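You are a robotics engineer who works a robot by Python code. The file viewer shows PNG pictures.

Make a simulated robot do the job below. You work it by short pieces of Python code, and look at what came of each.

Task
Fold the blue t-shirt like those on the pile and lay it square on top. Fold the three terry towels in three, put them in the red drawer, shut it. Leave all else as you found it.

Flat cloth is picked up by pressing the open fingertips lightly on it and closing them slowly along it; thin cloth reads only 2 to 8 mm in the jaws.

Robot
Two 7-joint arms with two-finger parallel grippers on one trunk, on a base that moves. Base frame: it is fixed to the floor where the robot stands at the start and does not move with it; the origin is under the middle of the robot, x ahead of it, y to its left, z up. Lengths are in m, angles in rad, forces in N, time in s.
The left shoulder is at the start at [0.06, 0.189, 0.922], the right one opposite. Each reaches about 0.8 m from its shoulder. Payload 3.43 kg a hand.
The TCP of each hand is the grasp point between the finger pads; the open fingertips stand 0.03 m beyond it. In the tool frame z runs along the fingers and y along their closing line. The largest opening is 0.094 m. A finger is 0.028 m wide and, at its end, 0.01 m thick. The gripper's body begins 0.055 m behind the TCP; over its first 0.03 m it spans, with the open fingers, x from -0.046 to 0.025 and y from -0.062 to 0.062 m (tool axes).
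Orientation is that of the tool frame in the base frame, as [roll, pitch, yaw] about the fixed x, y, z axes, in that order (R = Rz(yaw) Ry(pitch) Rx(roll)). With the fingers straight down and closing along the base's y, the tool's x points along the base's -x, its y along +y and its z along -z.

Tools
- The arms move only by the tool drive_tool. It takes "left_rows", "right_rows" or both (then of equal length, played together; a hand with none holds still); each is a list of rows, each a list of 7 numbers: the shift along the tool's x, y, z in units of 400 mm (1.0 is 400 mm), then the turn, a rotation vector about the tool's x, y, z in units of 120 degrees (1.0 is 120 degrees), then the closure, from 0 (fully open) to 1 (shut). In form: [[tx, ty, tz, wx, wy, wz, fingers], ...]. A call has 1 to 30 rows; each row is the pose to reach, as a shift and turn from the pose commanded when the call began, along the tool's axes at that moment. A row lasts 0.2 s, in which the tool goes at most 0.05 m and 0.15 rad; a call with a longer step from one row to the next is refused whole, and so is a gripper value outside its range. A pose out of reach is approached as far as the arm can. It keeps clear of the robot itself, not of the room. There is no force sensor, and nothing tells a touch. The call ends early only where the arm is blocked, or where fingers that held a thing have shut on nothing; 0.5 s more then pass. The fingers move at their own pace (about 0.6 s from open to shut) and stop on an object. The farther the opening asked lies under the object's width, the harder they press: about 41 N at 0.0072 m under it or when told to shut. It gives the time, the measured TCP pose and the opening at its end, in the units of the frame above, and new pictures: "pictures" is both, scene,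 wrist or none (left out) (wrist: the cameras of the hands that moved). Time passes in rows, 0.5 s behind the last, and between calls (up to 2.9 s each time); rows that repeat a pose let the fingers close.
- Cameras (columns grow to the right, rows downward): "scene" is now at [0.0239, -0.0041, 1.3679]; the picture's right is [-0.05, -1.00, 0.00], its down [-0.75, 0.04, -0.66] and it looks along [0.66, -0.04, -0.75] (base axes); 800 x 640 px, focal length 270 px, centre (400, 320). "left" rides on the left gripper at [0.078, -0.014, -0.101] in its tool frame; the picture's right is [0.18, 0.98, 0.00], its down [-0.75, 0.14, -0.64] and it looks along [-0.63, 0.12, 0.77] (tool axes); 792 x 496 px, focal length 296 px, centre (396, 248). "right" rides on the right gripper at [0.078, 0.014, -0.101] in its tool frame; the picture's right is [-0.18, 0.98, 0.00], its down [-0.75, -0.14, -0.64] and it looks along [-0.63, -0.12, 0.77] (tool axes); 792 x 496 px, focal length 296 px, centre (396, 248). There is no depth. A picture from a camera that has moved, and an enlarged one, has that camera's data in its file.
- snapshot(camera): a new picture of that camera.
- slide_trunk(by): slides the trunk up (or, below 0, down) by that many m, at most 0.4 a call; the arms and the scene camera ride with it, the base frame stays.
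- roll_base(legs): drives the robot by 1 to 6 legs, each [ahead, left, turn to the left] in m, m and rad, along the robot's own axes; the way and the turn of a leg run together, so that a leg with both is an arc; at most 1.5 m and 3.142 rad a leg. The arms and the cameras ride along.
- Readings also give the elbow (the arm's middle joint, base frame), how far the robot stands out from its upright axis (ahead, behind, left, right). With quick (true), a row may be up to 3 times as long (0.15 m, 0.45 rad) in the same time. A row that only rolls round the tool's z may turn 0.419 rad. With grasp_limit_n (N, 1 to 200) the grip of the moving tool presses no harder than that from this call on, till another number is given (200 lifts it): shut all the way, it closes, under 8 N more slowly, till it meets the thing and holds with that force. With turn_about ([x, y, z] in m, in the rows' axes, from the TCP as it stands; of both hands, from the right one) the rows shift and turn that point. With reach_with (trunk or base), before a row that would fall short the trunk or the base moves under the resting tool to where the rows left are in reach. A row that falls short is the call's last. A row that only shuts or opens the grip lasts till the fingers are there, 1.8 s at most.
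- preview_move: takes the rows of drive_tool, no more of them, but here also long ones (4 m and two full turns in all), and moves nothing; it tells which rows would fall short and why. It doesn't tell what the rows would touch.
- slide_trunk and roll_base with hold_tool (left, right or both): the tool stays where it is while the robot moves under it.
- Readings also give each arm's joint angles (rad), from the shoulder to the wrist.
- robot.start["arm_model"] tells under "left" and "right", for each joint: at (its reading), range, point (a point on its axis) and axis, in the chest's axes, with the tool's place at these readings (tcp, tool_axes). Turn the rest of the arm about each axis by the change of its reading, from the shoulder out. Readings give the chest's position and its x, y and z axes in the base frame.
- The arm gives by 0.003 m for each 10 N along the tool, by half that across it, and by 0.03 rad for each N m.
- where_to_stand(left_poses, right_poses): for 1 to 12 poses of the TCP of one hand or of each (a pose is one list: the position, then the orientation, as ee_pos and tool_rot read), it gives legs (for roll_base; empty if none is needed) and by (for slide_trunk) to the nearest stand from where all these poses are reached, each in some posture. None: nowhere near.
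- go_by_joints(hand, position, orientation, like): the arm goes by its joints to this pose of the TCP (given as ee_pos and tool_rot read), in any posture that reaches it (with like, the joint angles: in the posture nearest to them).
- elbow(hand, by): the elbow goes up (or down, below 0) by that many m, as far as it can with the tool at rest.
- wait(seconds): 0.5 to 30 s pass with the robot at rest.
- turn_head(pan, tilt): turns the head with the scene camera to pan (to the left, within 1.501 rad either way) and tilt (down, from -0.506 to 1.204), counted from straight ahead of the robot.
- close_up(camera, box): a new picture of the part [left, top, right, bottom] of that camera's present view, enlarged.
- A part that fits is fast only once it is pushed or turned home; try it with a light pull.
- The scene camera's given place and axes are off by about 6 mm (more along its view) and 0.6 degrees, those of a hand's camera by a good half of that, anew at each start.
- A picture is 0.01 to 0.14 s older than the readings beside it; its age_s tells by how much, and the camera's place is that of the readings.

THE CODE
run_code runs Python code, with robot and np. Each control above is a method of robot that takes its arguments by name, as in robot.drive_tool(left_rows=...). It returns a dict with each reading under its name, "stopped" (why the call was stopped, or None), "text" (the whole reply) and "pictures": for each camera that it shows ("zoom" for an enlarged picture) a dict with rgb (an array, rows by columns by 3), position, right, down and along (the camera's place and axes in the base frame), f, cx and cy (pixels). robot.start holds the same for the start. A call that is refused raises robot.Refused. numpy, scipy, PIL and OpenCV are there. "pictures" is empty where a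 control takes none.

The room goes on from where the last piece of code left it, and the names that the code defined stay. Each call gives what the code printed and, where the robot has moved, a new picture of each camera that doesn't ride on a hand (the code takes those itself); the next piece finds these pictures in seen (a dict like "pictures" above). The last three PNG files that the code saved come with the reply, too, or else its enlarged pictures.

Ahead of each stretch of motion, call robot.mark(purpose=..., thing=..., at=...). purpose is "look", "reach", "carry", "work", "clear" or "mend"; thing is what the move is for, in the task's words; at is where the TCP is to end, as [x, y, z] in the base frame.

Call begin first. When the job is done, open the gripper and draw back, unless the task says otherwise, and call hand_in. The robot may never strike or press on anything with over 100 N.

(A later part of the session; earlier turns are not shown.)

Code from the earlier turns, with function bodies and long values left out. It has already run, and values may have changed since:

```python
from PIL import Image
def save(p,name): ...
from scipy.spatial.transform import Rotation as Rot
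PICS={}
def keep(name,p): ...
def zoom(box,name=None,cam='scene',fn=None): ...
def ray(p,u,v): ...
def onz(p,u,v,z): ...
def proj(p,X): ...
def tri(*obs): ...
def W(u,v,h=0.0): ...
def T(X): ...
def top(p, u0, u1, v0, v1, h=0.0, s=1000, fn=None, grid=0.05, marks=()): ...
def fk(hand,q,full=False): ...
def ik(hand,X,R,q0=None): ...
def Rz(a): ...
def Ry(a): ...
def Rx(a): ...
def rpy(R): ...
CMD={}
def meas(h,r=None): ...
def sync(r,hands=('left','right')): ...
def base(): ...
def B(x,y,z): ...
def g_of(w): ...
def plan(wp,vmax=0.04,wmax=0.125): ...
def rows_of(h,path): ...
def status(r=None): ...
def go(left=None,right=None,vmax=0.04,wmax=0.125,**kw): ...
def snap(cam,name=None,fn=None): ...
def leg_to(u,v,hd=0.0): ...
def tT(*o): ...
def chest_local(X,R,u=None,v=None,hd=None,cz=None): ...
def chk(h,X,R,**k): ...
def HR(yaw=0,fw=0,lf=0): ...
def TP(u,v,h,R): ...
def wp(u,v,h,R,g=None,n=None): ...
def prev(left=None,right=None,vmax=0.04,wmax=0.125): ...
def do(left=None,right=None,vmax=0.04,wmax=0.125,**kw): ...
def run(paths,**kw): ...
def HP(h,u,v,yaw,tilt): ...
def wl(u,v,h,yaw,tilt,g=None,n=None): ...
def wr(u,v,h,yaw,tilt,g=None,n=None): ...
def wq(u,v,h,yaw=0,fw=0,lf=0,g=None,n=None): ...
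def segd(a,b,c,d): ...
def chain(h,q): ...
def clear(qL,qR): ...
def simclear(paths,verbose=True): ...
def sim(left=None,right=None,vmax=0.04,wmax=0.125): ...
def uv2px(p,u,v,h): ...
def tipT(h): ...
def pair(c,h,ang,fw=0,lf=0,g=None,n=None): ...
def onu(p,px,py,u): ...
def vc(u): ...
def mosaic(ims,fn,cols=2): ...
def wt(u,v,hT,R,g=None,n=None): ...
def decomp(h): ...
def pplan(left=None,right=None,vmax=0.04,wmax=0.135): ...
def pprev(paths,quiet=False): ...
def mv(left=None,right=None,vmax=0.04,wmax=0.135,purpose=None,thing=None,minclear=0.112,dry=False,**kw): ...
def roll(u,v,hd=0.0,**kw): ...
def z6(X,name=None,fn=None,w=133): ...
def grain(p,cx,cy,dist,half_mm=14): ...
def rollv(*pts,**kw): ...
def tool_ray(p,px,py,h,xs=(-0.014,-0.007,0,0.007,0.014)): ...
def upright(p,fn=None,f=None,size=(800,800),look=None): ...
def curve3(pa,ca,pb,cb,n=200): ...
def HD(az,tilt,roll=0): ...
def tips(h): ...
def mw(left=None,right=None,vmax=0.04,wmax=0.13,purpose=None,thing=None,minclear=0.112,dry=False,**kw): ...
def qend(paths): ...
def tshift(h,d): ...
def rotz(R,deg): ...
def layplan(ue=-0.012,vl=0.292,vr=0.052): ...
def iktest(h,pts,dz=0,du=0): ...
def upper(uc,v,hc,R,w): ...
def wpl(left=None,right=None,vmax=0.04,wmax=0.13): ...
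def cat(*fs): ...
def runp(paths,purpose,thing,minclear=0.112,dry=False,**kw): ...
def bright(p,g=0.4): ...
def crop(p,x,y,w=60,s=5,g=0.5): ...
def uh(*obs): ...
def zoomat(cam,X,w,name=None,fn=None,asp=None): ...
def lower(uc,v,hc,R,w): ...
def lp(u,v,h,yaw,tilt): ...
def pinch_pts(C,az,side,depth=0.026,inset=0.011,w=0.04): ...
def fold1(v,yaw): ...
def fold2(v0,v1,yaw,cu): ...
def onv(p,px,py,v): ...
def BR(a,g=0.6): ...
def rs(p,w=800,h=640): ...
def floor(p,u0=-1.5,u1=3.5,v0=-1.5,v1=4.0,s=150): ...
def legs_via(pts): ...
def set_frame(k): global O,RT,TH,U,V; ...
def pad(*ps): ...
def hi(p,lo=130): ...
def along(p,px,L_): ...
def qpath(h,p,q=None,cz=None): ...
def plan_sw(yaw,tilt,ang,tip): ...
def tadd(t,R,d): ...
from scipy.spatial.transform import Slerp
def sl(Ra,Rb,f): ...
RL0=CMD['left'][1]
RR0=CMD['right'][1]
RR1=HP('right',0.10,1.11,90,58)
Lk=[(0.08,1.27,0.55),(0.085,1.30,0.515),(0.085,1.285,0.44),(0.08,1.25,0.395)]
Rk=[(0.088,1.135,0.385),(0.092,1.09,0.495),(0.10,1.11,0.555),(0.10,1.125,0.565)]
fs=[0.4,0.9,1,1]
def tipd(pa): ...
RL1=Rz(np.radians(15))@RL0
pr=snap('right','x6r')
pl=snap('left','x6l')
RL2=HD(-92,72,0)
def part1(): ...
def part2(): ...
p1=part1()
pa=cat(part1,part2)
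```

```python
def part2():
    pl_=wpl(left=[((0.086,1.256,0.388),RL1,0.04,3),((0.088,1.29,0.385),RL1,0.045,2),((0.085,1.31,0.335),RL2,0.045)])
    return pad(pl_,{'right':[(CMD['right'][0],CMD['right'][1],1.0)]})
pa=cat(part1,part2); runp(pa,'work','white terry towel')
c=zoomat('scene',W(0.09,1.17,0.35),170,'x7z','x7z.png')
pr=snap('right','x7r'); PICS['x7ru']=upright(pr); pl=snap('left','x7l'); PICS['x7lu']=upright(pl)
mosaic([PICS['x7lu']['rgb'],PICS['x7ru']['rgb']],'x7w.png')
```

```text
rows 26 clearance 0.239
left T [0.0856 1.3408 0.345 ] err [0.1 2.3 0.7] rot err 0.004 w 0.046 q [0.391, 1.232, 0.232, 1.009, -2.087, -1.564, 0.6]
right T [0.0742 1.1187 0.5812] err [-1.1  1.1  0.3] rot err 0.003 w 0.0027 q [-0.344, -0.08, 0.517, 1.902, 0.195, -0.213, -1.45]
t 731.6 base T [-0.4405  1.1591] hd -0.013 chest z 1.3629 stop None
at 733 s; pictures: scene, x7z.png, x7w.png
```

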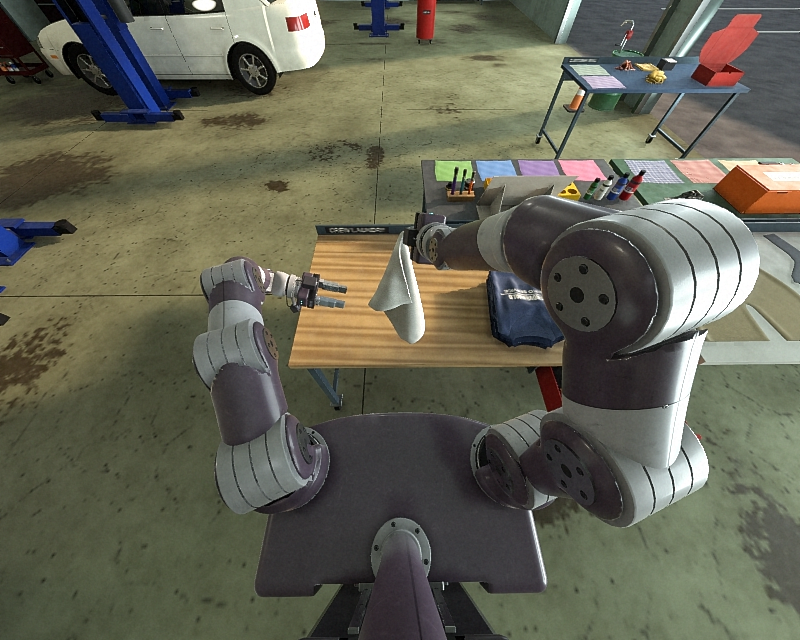

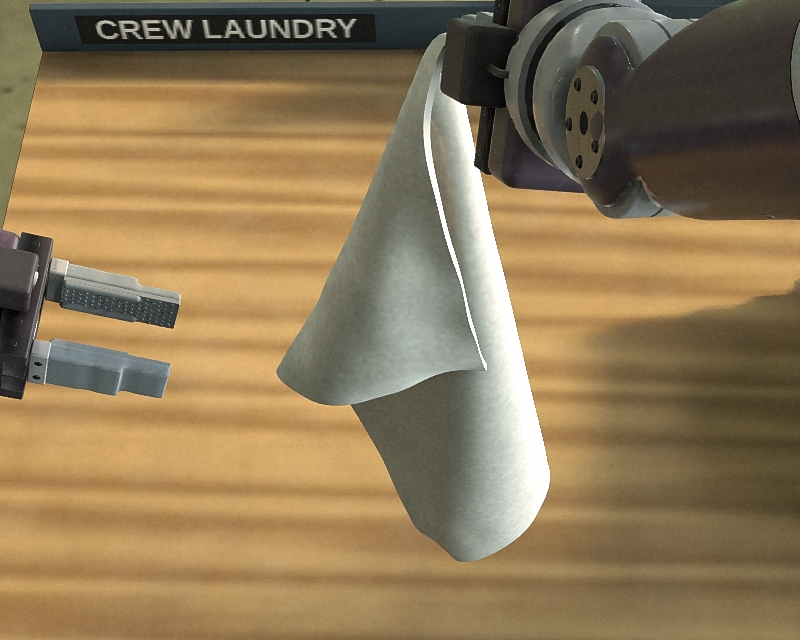

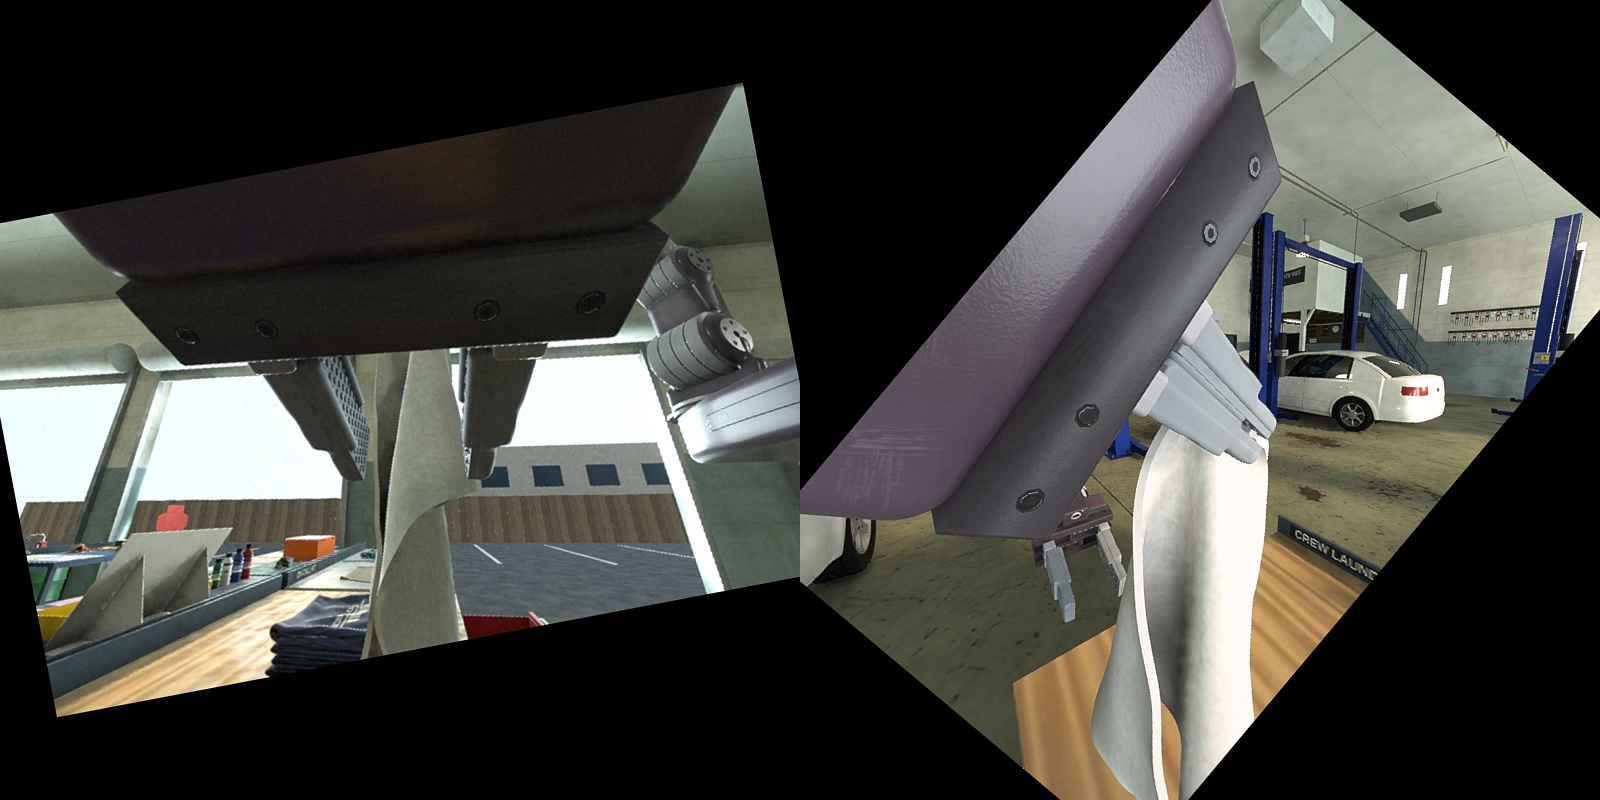

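```python
s=PICS['x7z']; w=PICS['x7lu']
print('A',tT((w,485,487),(s,486,370)),'fold',tT((w,383,560),(s,277,373)))
ca=[(486,370),(460,372),(435,379),(410,389),(380,399),(350,405),(320,403),(295,391),(277,373)]
cb=[(485,487),(465,493),(445,503),(425,514),(405,527),(390,543),(383,560)]
for px in ca:
    best=min(((tT((s,*px),(w,*(np.array(cb[i])*(1-f)+np.array(cb[i+1])*f)))) for i in range(len(cb)-1) for f in np.linspace(0,1,11)),key=lambda r:r[1][0])
    print(px,best)
print(tips('right'))
d=zoom([330,0,600,170],'x7r2','right'); d2=zoom([250,80,450,205],'x7l2','left')
mosaic([d['rgb'],BR(d2,0.7)],'m1.png')
```

```text
A (array([0.0307, 1.1203, 0.3427]), [0.0201, 0.0201]) fold (array([0.1034, 1.2608, 0.2768]), [0.0011, 0.0011])
(486, 370) (array([0.0867, 1.115 , 0.2998]), [0.0001, 0.0001])
(460, 372) (array([0.0841, 1.1328, 0.3012]), [0.0001, 0.0001])
(435, 379) (array([0.0755, 1.1499, 0.3056]), [0.0001, 0.0001])
(410, 389) (array([0.0624, 1.1667, 0.3122]), [0.0, 0.0])
(380, 399) (array([0.0509, 1.1863, 0.3174]), [0.0, 0.0])
(350, 405) (array([0.0444, 1.2057, 0.3199]), [0.0001, 0.0001])
(320, 403) (array([0.0469, 1.2254, 0.3187]), [0.0002, 0.0002])
(295, 391) (array([0.0616, 1.243 , 0.3118]), [0.0001, 0.0001])
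(277, 373) (array([0.086 , 1.2576, 0.2988]), [0.0, 0.0])
[0.1   1.125 0.565]
at 737 s; pictures: m1.png
```

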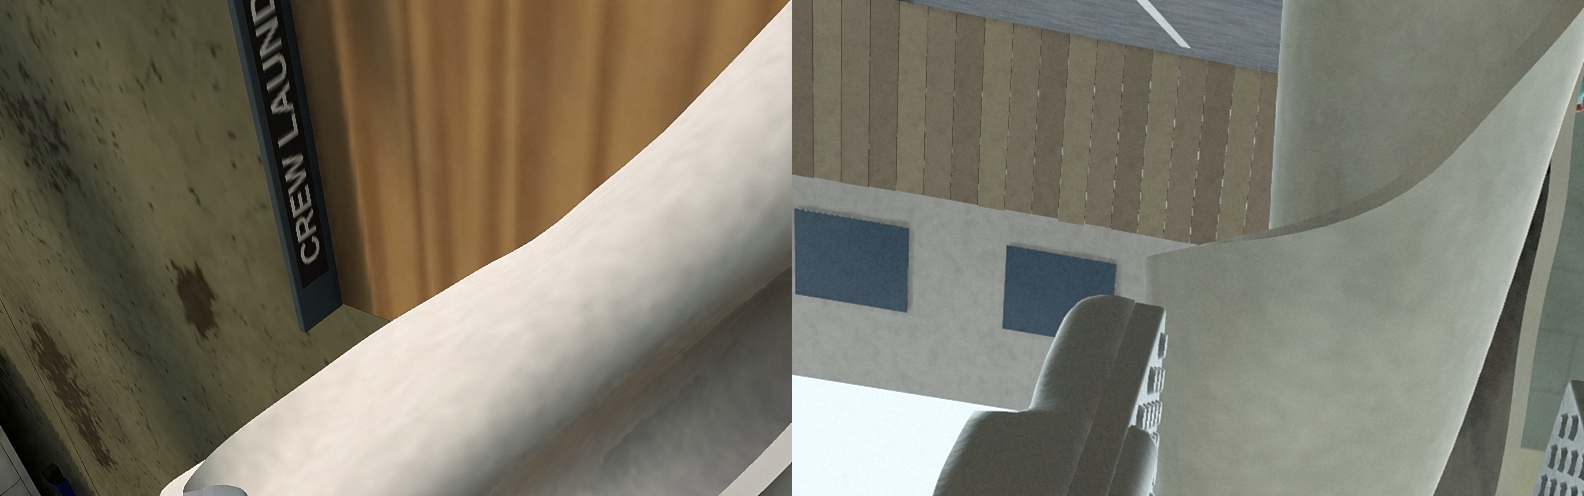

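```python
s=PICS['x7z']; w=PICS['x7ru']
ca=[(427,140),(437,200),(452,260),(468,315),(486,370)]
cb=[(350,455),(341,500),(338,560),(342,620),(353,680),(356,750),(365,798)]
for px in ca:
    best=min(((tT((s,*px),(w,*(np.array(cb[i])*(1-f)+np.array(cb[i+1])*f)))) for i in range(len(cb)-1) for f in np.linspace(0,1,11)),key=lambda r:r[1][0])
    print(px,best)
for u,v,h in [(0.10,1.12,0.55),(0.04,1.10,0.55),(0.04,1.10,0.50),(0.10,1.10,0.45),(0.02,1.10,0.42)]:
    for t in (25,10,0):
        p=pplan(right=[(u,v,h,20,t,0)]); print(u,h,t,qpath('right',p['right']))
```

```text
(427, 140) (array([0.0629, 1.1554, 0.5334]), [0.0002, 0.0002])
(437, 200) (array([0.0556, 1.15  , 0.497 ]), [0.0003, 0.0003])
(452, 260) (array([0.0547, 1.1413, 0.45  ]), [0.0001, 0.0001])
(468, 315) (array([0.0525, 1.1306, 0.4019]), [0.0005, 0.0005])
(486, 370) (array([0.0503, 1.1241, 0.3621]), [0.0091, 0.0091])
0.1 0.55 25 (np.float64(0.0337), array([-0.39,  0.46, -0.22,  1.81,  2.86, -0.63, -2.89]), 1.0)
0.1 0.55 10 (np.float64(0.0273), array([-0.31,  0.58, -0.22,  1.55,  0.  ,  0.95, -0.05]), 1.06)
0.1 0.55 0 (np.float64(0.0711), array([-0.31,  0.6 , -0.22,  1.56,  0.  ,  0.95, -0.05]), 0.71)
0.04 0.55 25 (np.float64(0.0), array([-0.31,  0.08,  0.21,  1.78,  0.  ,  0.63, -0.05]), 1.1)
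0.04 0.55 10 (np.float64(0.009), array([-0.31,  0.43, -0.21,  1.77,  0.  ,  0.95, -0.05]), 0.97)
0.04 0.55 0 (np.float64(0.0525), array([-0.31,  0.46, -0.22,  1.77,  0.  ,  0.95, -0.05]), 0.7)
0.04 0.5 25 (np.float64(0.0001), array([-0.31,  0.39, -0.26,  2.14,  0.  ,  0.43, -0.05]), 1.46)
0.04 0.5 10 (np.float64(0.0), array([-0.31,  0.22,  0.36,  1.5 ,  0.  ,  0.89, -0.05]), 0.84)
0.04 0.5 0 (np.float64(0.0257), array([-0.31,  0.56, -0.22,  1.76,  0.  ,  0.95, -0.05]), 1.17)
0.1 0.45 25 (np.float64(0.0188), array([-0.32,  0.6 , -0.22,  1.98,  2.86, -0.32, -2.92]), 1.36)
0.1 0.45 10 (np.float64(0.0436), array([-0.36,  0.71, -0.22,  1.72,  2.86, -0.72, -2.94]), 0.9)
0.1 0.45 0 (np.float64(0.0239), array([-0.28,  0.8 , -0.22,  1.53,  0.  ,  0.95, -0.09]), 0.99)
0.02 0.42 25 (np.float64(0.0001), array([-0.32,  0.22,  0.31,  2.02,  0.  ,  0.16, -0.04]), 0.96)
0.02 0.42 10 (np.float64(0.03), array([-0.39,  0.57, -0.22,  2.1 ,  2.86, -0.49, -2.86]), 1.55)
0.02 0.42 0 (np.float64(0.0), array([-0.32,  0.37,  0.41,  1.48,  0.  ,  0.89, -0.04]), 0.84)
at 737 s; pictures: none, as the robot has not moved
```

```python
c=zoomat('scene',W(0.08,1.16,0.35),110,'x8z','x8z.png')
pr=snap('right','x8r'); PICS['x8ru']=upright(pr); pl=snap('left','x8l'); PICS['x8lu']=upright(pl)
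mosaic([BR(PICS['x8lu'],0.7),PICS['x8ru']['rgb']],'x8w.png')
```

```text
at 737 s; pictures: x8z.png, x8w.png
```

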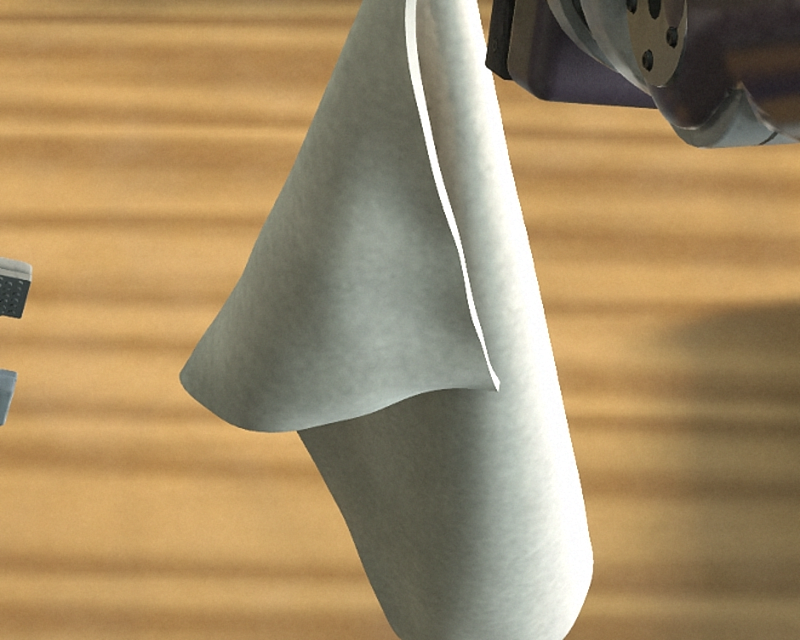

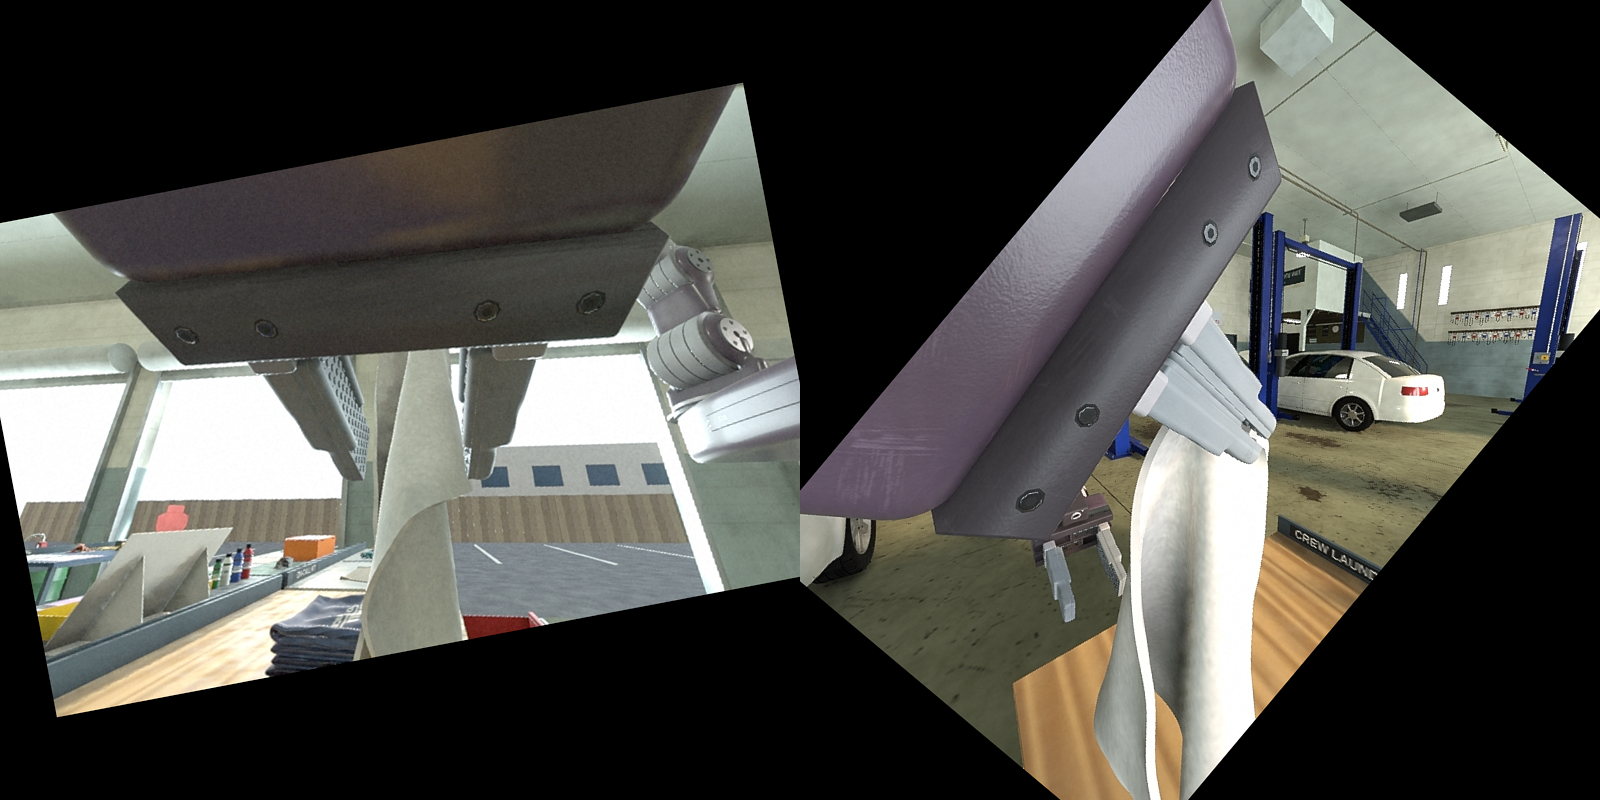

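```python
s=PICS['x8z']; w=PICS['x8lu']
def match(s,ca,w,cb):
    for px in ca:
        best=min(((tT((s,*px),(w,*(np.array(cb[i])*(1-f)+np.array(cb[i+1])*f)))) for i in range(len(cb)-1) for f in np.linspace(0,1,11)),key=lambda r:r[1][0])
        print(px,np.round(best[0],3),best[1][0])
print('A',tT((w,471,493),(s,498,390)))
match(s,[(440,389),(400,401),(360,416),(300,430),(250,428),(200,400),(180,377)],w,[(471,493),(445,499),(420,511),(400,532),(380,565),(366,600),(363,625)])
```

```text
A (array([0.0413, 1.1211, 0.3331]), [0.0141, 0.0141])
(440, 389) [0.137 1.142 0.227] 0.0002
(400, 401) [0.067 1.161 0.314] 0.0
(360, 416) [0.056 1.178 0.317] 0.0003
(300, 430) [0.049 1.203 0.318] 0.0001
(250, 428) [0.052 1.225 0.317] 0.0
(200, 400) [0.116 1.255 0.248] 0.0
(180, 377) [0.095 1.259 0.293] 0.0008
at 737 s; pictures: none, as the robot has not moved
```

```python
print(decomp('right'))
pa=pplan(right=[(0.07,1.125,0.555,85,36,0),(0.045,1.125,0.55,10,21,0)],wmax=0.11)
print(runp(pa,'work','white terry towel',dry=True))
```

```text
(array([ 0.1   ,  1.125 ,  0.5605, 90.7598, 57.9896,  1.    ]), array([-0.0128, -0.001 , -0.0204]))
17 rows; right hand would fall short: row 3, 4, 5, 6, 7, 8, 9, 10, 11, 12, 13, 14, 15, 16, 17 (row 3: the arm can't take that pose from this posture; short by 0.008 m and 0.14 rad; another posture of the arm reaches the last pose; with reach_with the robot looks for a place from which the rows are in reach)
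rows 17 clearance 0.322
right [-0.36  0.13  0.26  1.62  0.    0.76  0.17]
False
at 737 s; pictures: scene
```

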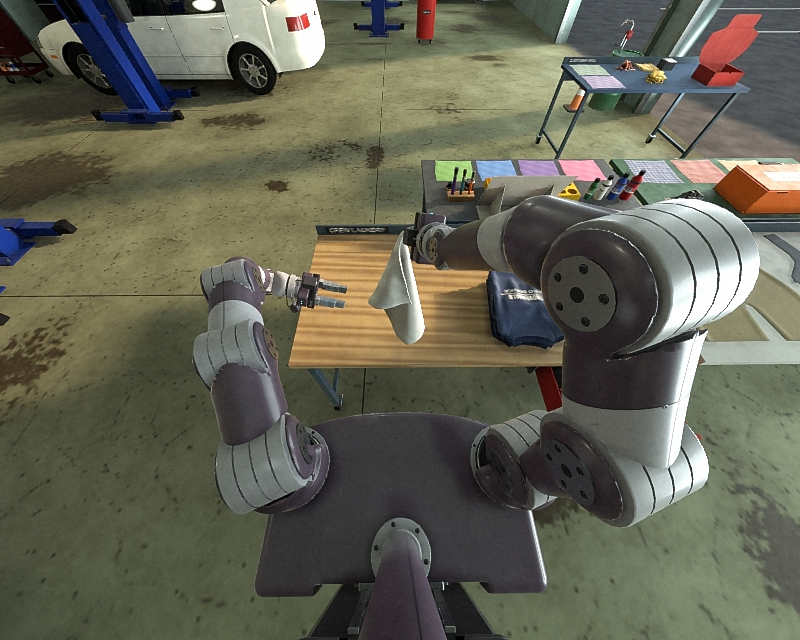

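```python
pa=pplan(right=[(0.095,1.125,0.56,89,56,0,2),(0.07,1.125,0.555,80,36,0),(0.045,1.125,0.55,10,21,0)],wmax=0.11)
if runp(pa,'work','white terry towel',dry=True):
    runp(pa,'work','white terry towel')
    c=zoomat('scene',W(0.05,1.15,0.35),170,'x9z','x9z.png')
    pr=snap('right','x9r'); PICS['x9ru']=upright(pr); pl=snap('left','x9l'); PICS['x9lu']=upright(pl)
    mosaic([BR(PICS['x9lu'],0.7),PICS['x9ru']['rgb']],'x9w.png')
```

```text
rows 18 clearance 0.322
right [-0.36  0.18  0.15  1.69  0.    0.75  0.17]
rows 18 clearance 0.322
left T [0.0863 1.341  0.3447] err [0.8 2.3 0.4] rot err 0.004 w 0.046 q [0.389, 1.234, 0.23, 1.007, -2.087, -1.564, 0.602]
right T [0.0335 1.1221 0.5827] err [-1.2  1.1  0.2] rot err 0.004 w 0.0027 q [-0.365, 0.119, 0.244, 1.651, -0.007, 0.757, 0.185]
t 741.2 base T [-0.4405  1.1591] hd -0.013 chest z 1.3629 stop None
at 743 s; pictures: scene, x9z.png, x9w.png
```

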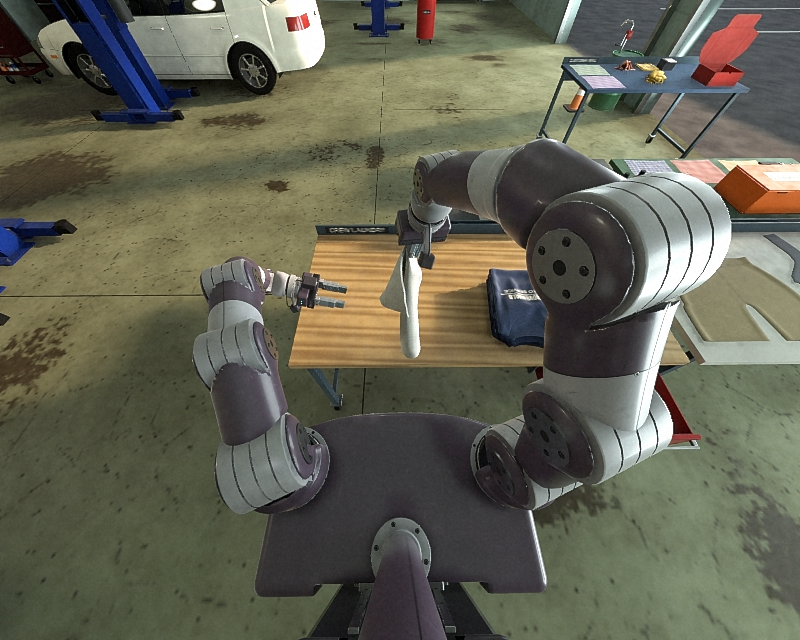

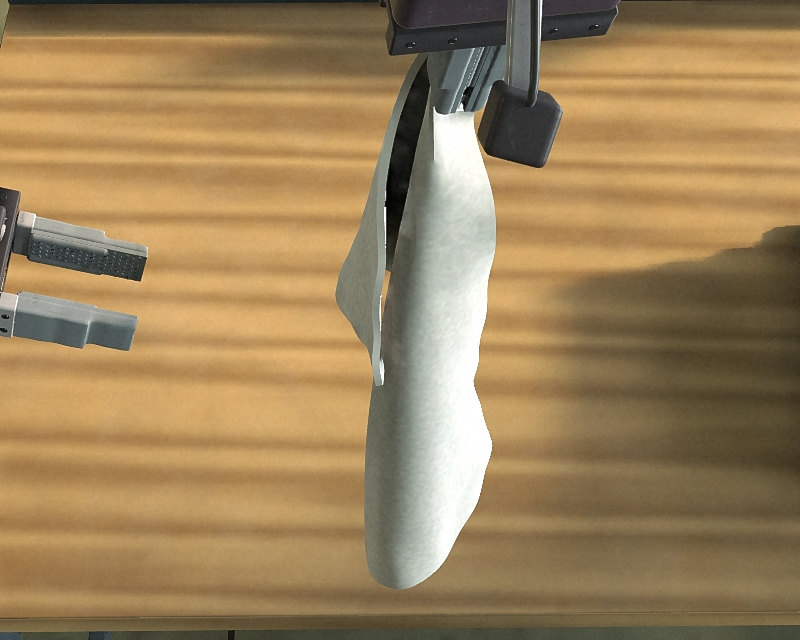

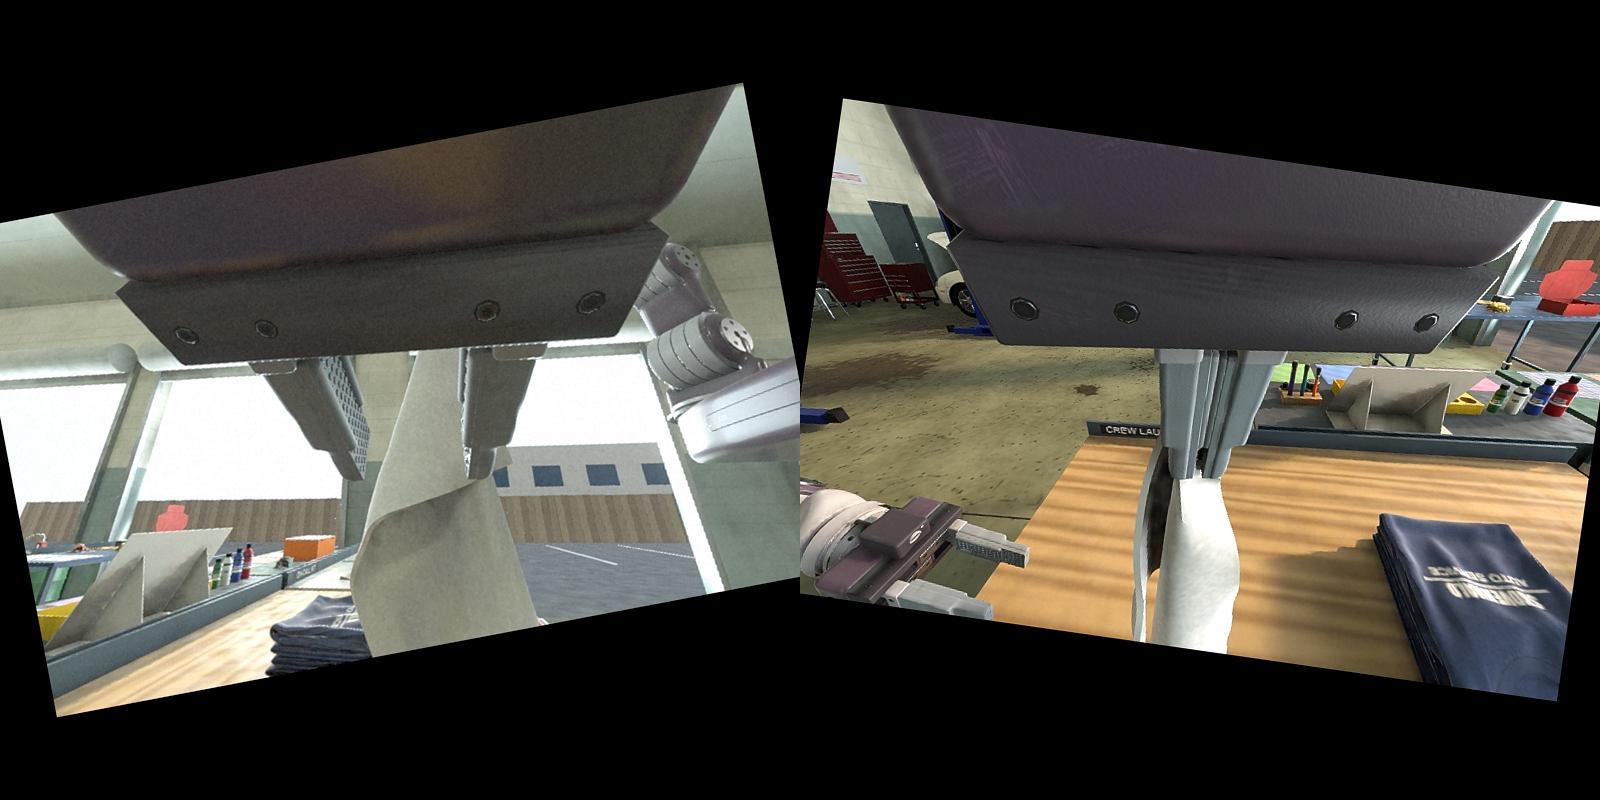

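```python
mv(right=[(0.045,1.13,0.55,-65,19,0)],purpose='work',thing='white terry towel')
robot.wait(seconds=1.0)
c=zoomat('scene',W(0.05,1.15,0.35),140,'y0z','y0z.png')
pr=snap('right','y0r'); PICS['y0ru']=upright(pr); pl=snap('left','y0l'); PICS['y0lu']=upright(pl)
mosaic([BR(PICS['y0lu'],0.7),PICS['y0ru']['rgb']],'y0w.png')
```

```text
rows 10 clearance 0.32
left T [0.0863 1.3409 0.3447] err [0.8 2.2 0.4] rot err 0.004 w 0.046 q [0.389, 1.234, 0.23, 1.007, -2.087, -1.564, 0.602]
right T [0.0346 1.1273 0.5837] err [-1.1  1.   0.8] rot err 0.003 w 0.0027 q [-0.374, 0.15, 0.234, 1.606, -0.005, 0.819, 1.503]
t 748.7 base T [-0.4405  1.1591] hd -0.013 chest z 1.3629 stop None
at 752 s; pictures: scene, y0z.png, y0w.png
```

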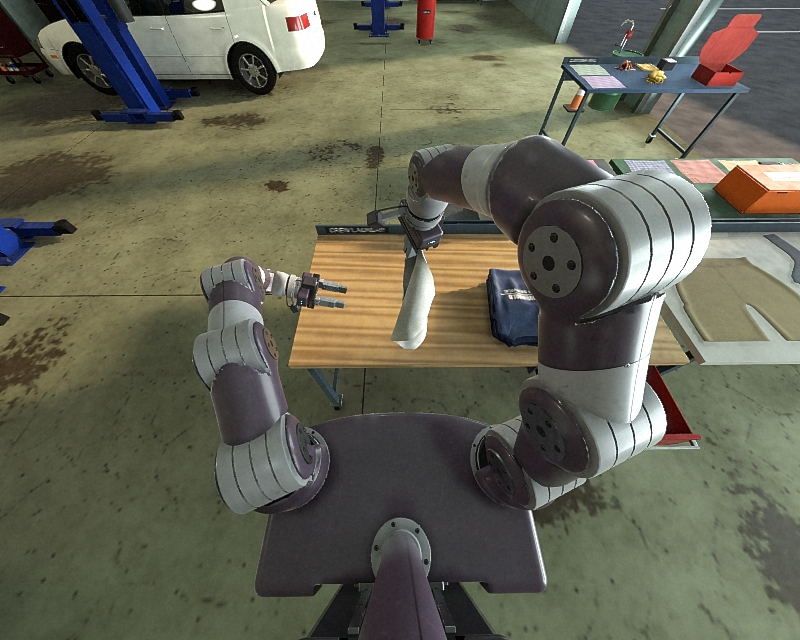

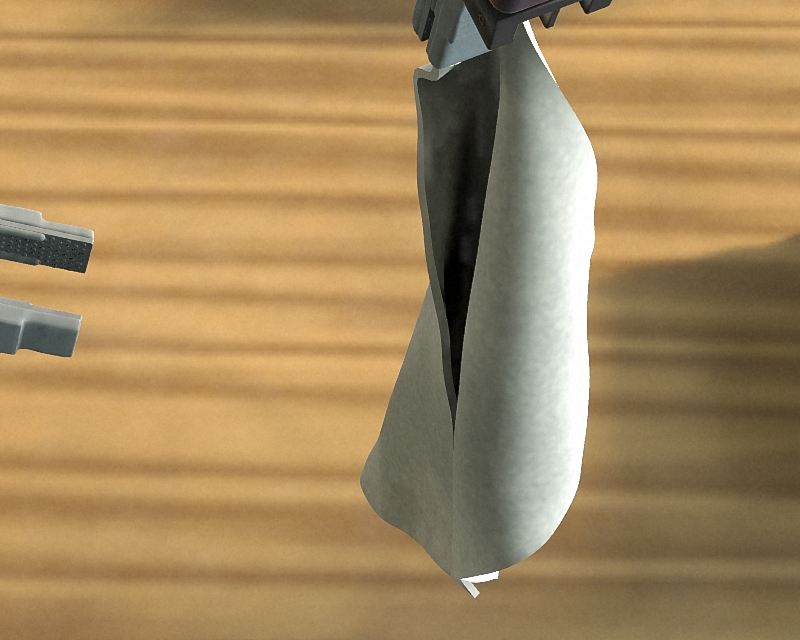

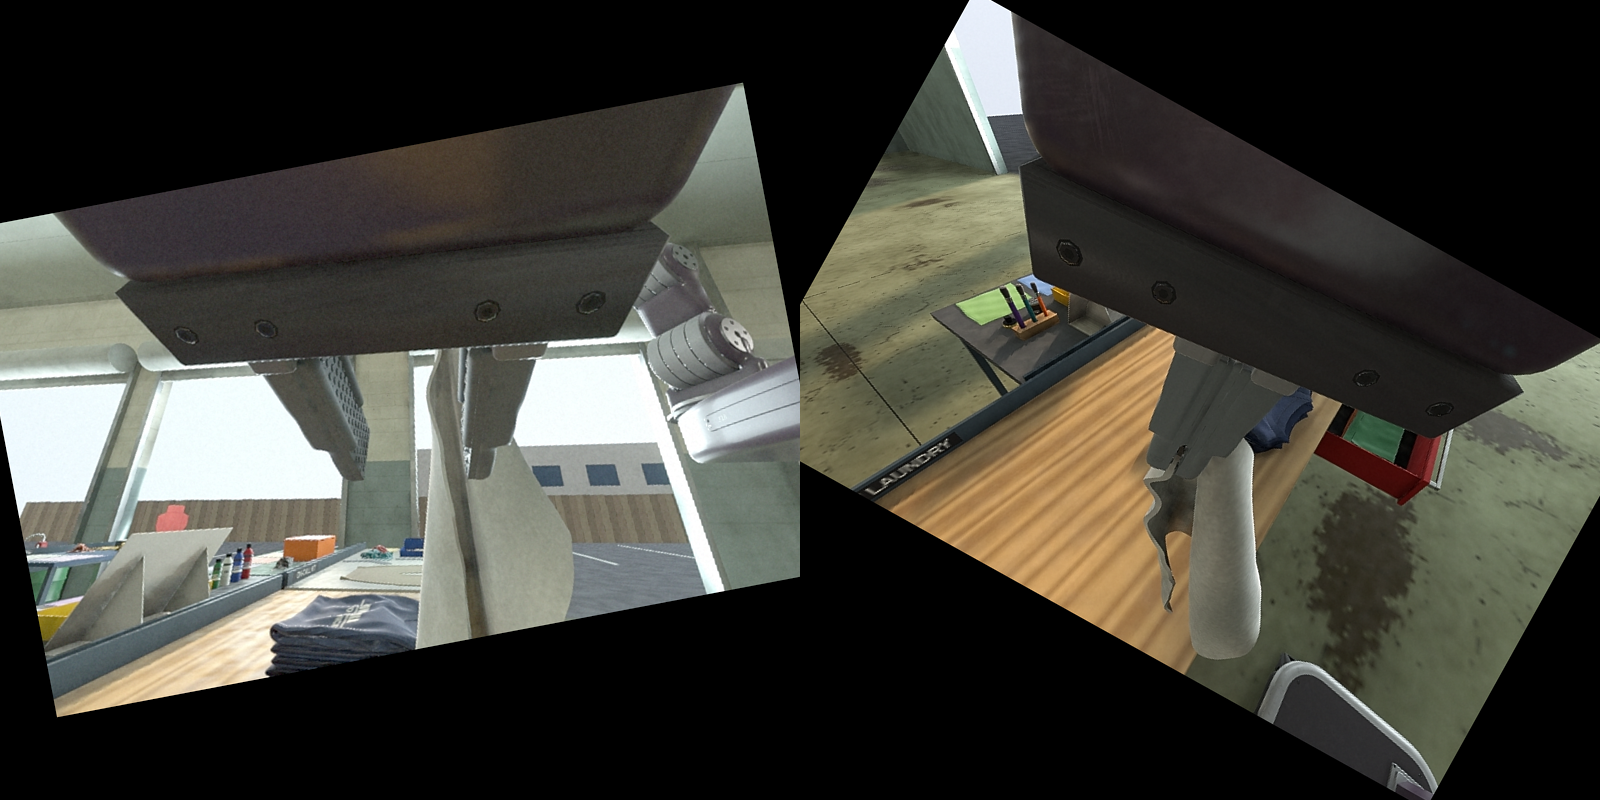

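```python
d=zoom([180,0,480,188],'y0l2','left'); e=zoom([280,0,560,175],'y0r2','right')
im=np.asarray(d['rgb']).astype(float)[::-1,::-1]; im=np.clip((im-60)*1.7,0,255).astype(np.uint8)
im2=np.asarray(e['rgb']).astype(float)[::-1,::-1]; im2=np.clip((im2-20)*1.5,0,255).astype(np.uint8)
mosaic([im,im2],'m1.png')
c=zoomat('scene',W(0.05,1.12,0.45),70,'y0z2'); Image.fromarray(BR(c,0.7)).save('m2.png')
```

```text
at 756 s; pictures: m1.png, m2.png
```

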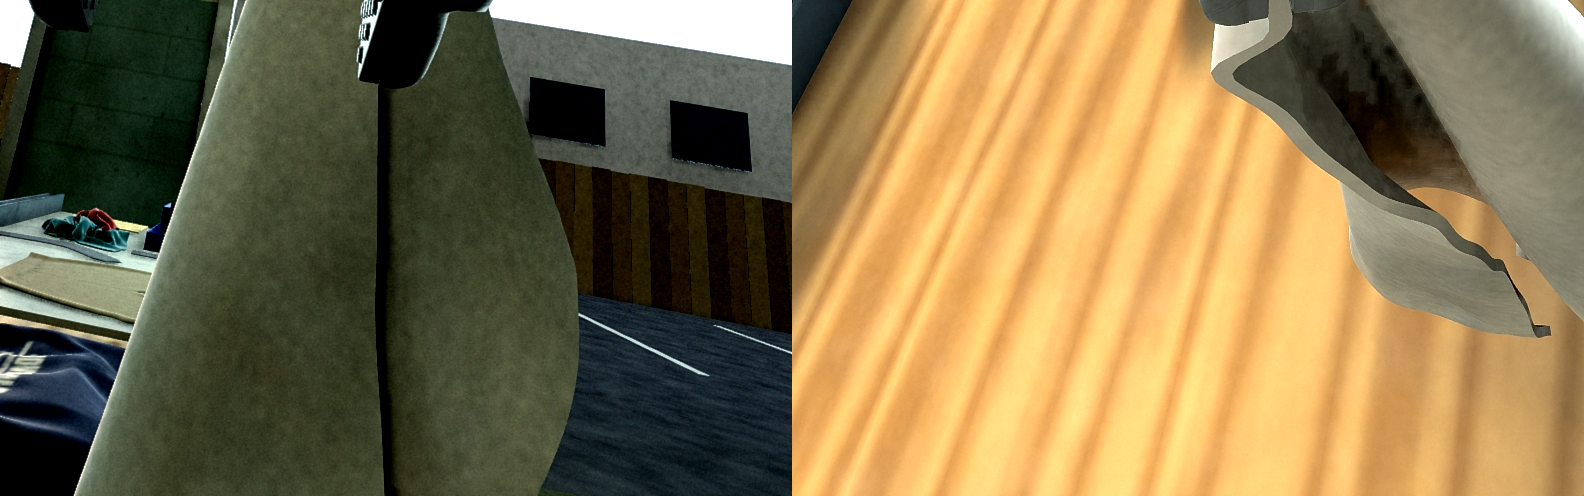

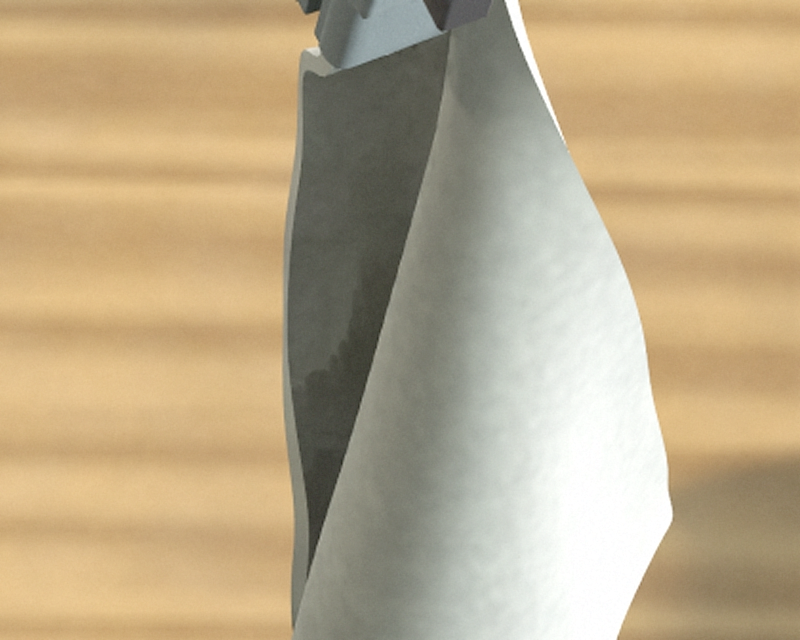

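```python
c=zoomat('scene',W(0.05,1.13,0.35),140,'y1z','y1z.png')
pr=snap('right','y1r'); PICS['y1ru']=upright(pr); pl=snap('left','y1l'); PICS['y1lu']=upright(pl)
mosaic([BR(PICS['y1lu'],0.7),PICS['y1ru']['rgb']],'y1w.png')
```

```text
at 760 s; pictures: y1z.png, y1w.png
```

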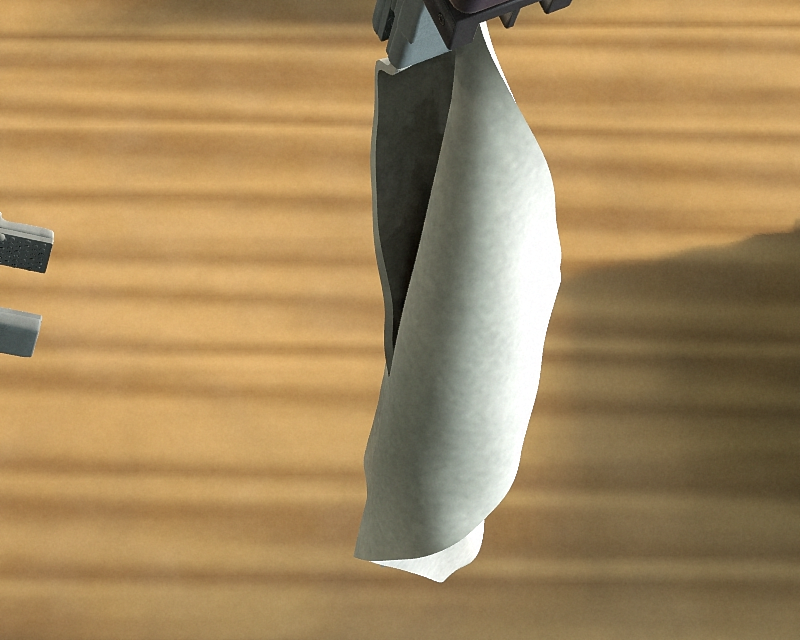

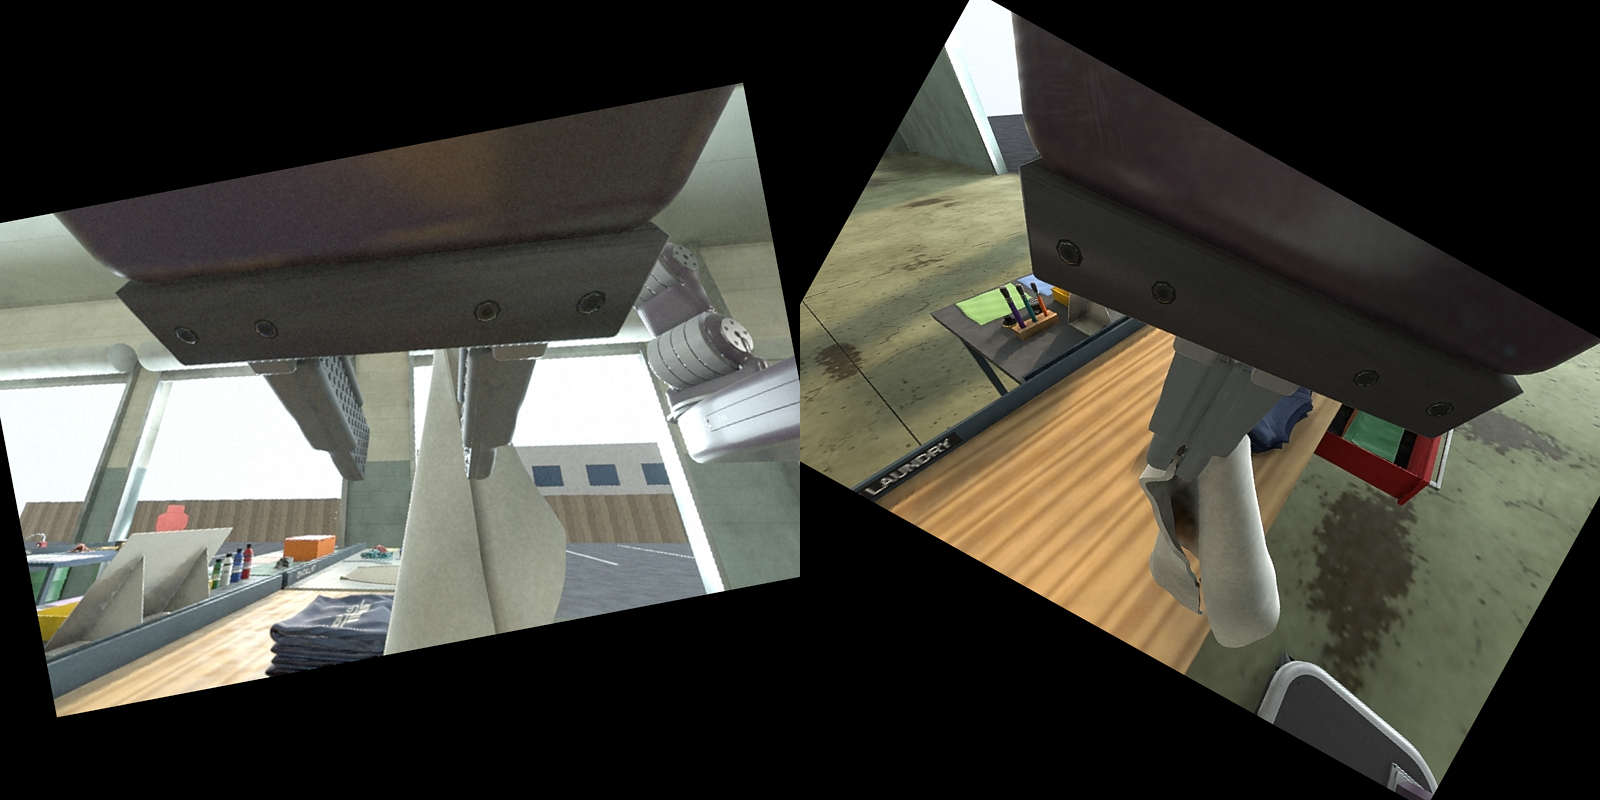

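```python
s=PICS['x9z']; print(tT((PICS['x9lu'],468,487),(s,378,385)),along.__name__)
o,d=ray(s,378,385)
for u,t in [(0.12,26),(0.14,28),(0.14,32),(0.17,34)]:
    p=pplan(right=[(u,1.15,0.55,22,t,0)]); print(u,t,qpath('right',p['right']))
for az,t,u in [(0,72,0.02),(5,72,0.03),(10,72,0.03),(0,60,0.02),(15,65,0.03)]:
    pr_=pplan(right=[(0.14,1.15,0.55,22,30,0)],wmax=0.1)
    pl_=wpl(left=[((0.0,1.28,0.335),HD(-45,72,0),0.04),((u,1.175,0.345),HD(az,t,0),0.04)])
    pa=pad(pl_,pr_); print(az,t,u,qpath('left',pa['left']),pprev(pa,True),simclear(pa,False),len(pa['left']))
```

```text
(array([0.0311, 1.1657, 0.3229]), [0.0083, 0.0083]) along
0.12 26 (np.float64(0.0), array([-0.36,  0.37,  0.18,  1.41,  0.  ,  0.74, -0.04]), 0.13)
0.14 28 (np.float64(0.0), array([-0.34,  0.42,  0.15,  1.37,  0.  ,  0.72, -0.05]), 0.13)
0.14 32 (np.float64(0.0), array([-0.34,  0.36,  0.19,  1.44,  0.  ,  0.59, -0.05]), 0.13)
0.17 34 (np.float64(0.0), array([-0.33,  0.45,  0.16,  1.35,  0.  ,  0.59, -0.07]), 0.13)
0 72 0.02 (np.float64(0.0), array([-0.76,  0.59,  0.81,  1.88,  0.75, -1.36,  0.1 ]), 0.32) True 0.19 16
5 72 0.03 (np.float64(0.0), array([-0.79,  0.62,  0.76,  1.84,  0.87, -1.31,  0.07]), 0.34) True 0.186 16
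10 72 0.03 (np.float64(0.0), array([-0.83,  0.65,  0.73,  1.8 ,  1.  , -1.27,  0.03]), 0.32) True 0.18 16
0 60 0.02 (np.float64(0.0), array([-0.71,  0.5 ,  0.68,  2.  ,  0.71, -1.08,  0.03]), 0.3) True 0.177 16
15 65 0.03 (np.float64(0.0), array([-0.83,  0.63,  0.63,  1.83,  1.13, -1.11, -0.06]), 0.29) True 0.168 16
at 760 s; pictures: scene
```

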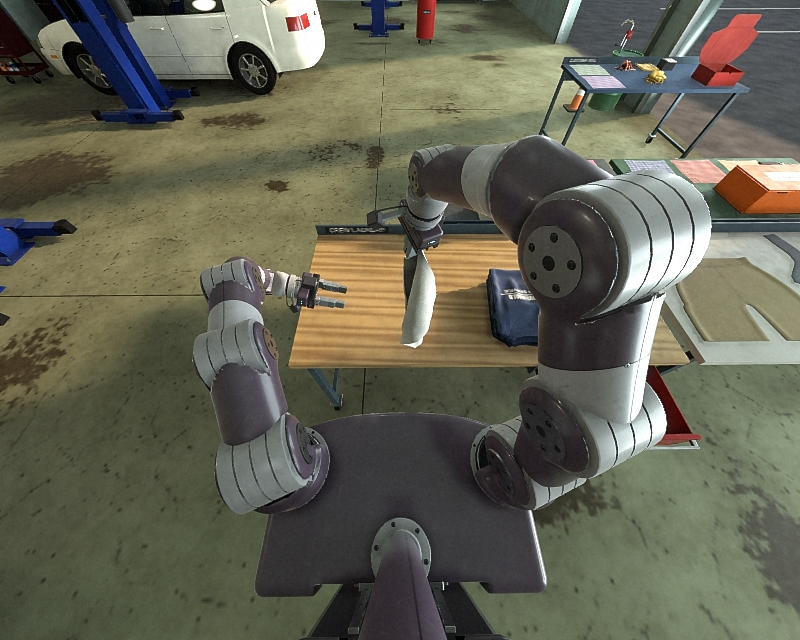

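```python
mv(right=[(0.14,1.15,0.548,25,30,0,15),(0.14,1.15,0.505,25,30,0,4)],purpose='mend',thing='white terry towel')
```

```text
rows 19 clearance 0.273
left T [0.0865 1.341  0.3446] err [1.  2.3 0.3] rot err 0.004 w 0.046 q [0.391, 1.232, 0.232, 1.009, -2.087, -1.564, 0.6]
right T [0.1248 1.1462 0.5362] err [-0.8  1.3  0.7] rot err 0.004 w 0.0027 q [-0.347, 0.363, 0.286, 1.442, -0.005, 0.527, -0.091]
t 764.0 base T [-0.4405  1.1591] hd -0.013 chest z 1.3627 stop None
at 764 s; pictures: scene
```

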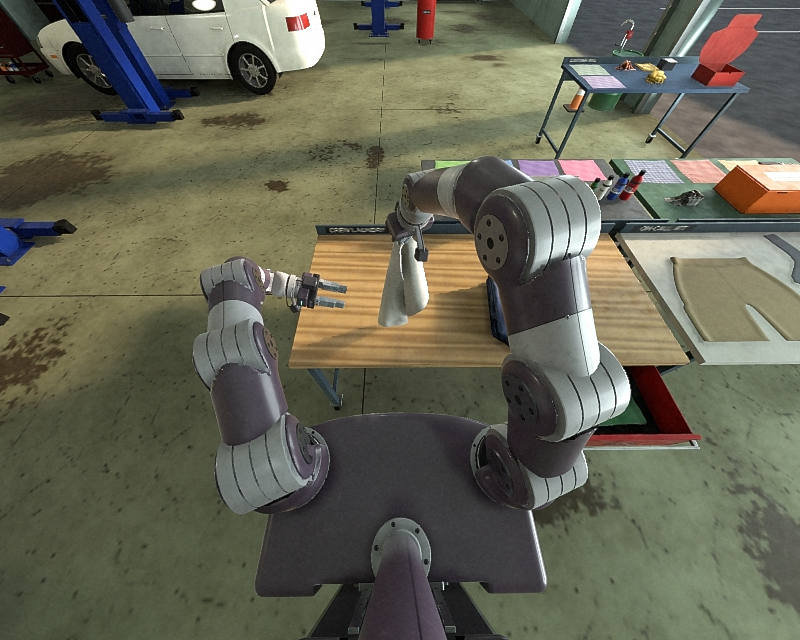

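```python
c=zoomat('scene',W(0.13,1.17,0.32),120,'y2z','y2z.png')
pr=snap('right','y2r'); PICS['y2ru']=upright(pr); pl=snap('left','y2l'); PICS['y2lu']=upright(pl)
mosaic([BR(PICS['y2lu'],0.7),PICS['y2ru']['rgb']],'y2w.png')
```

```text
at 767 s; pictures: y2z.png, y2w.png
```

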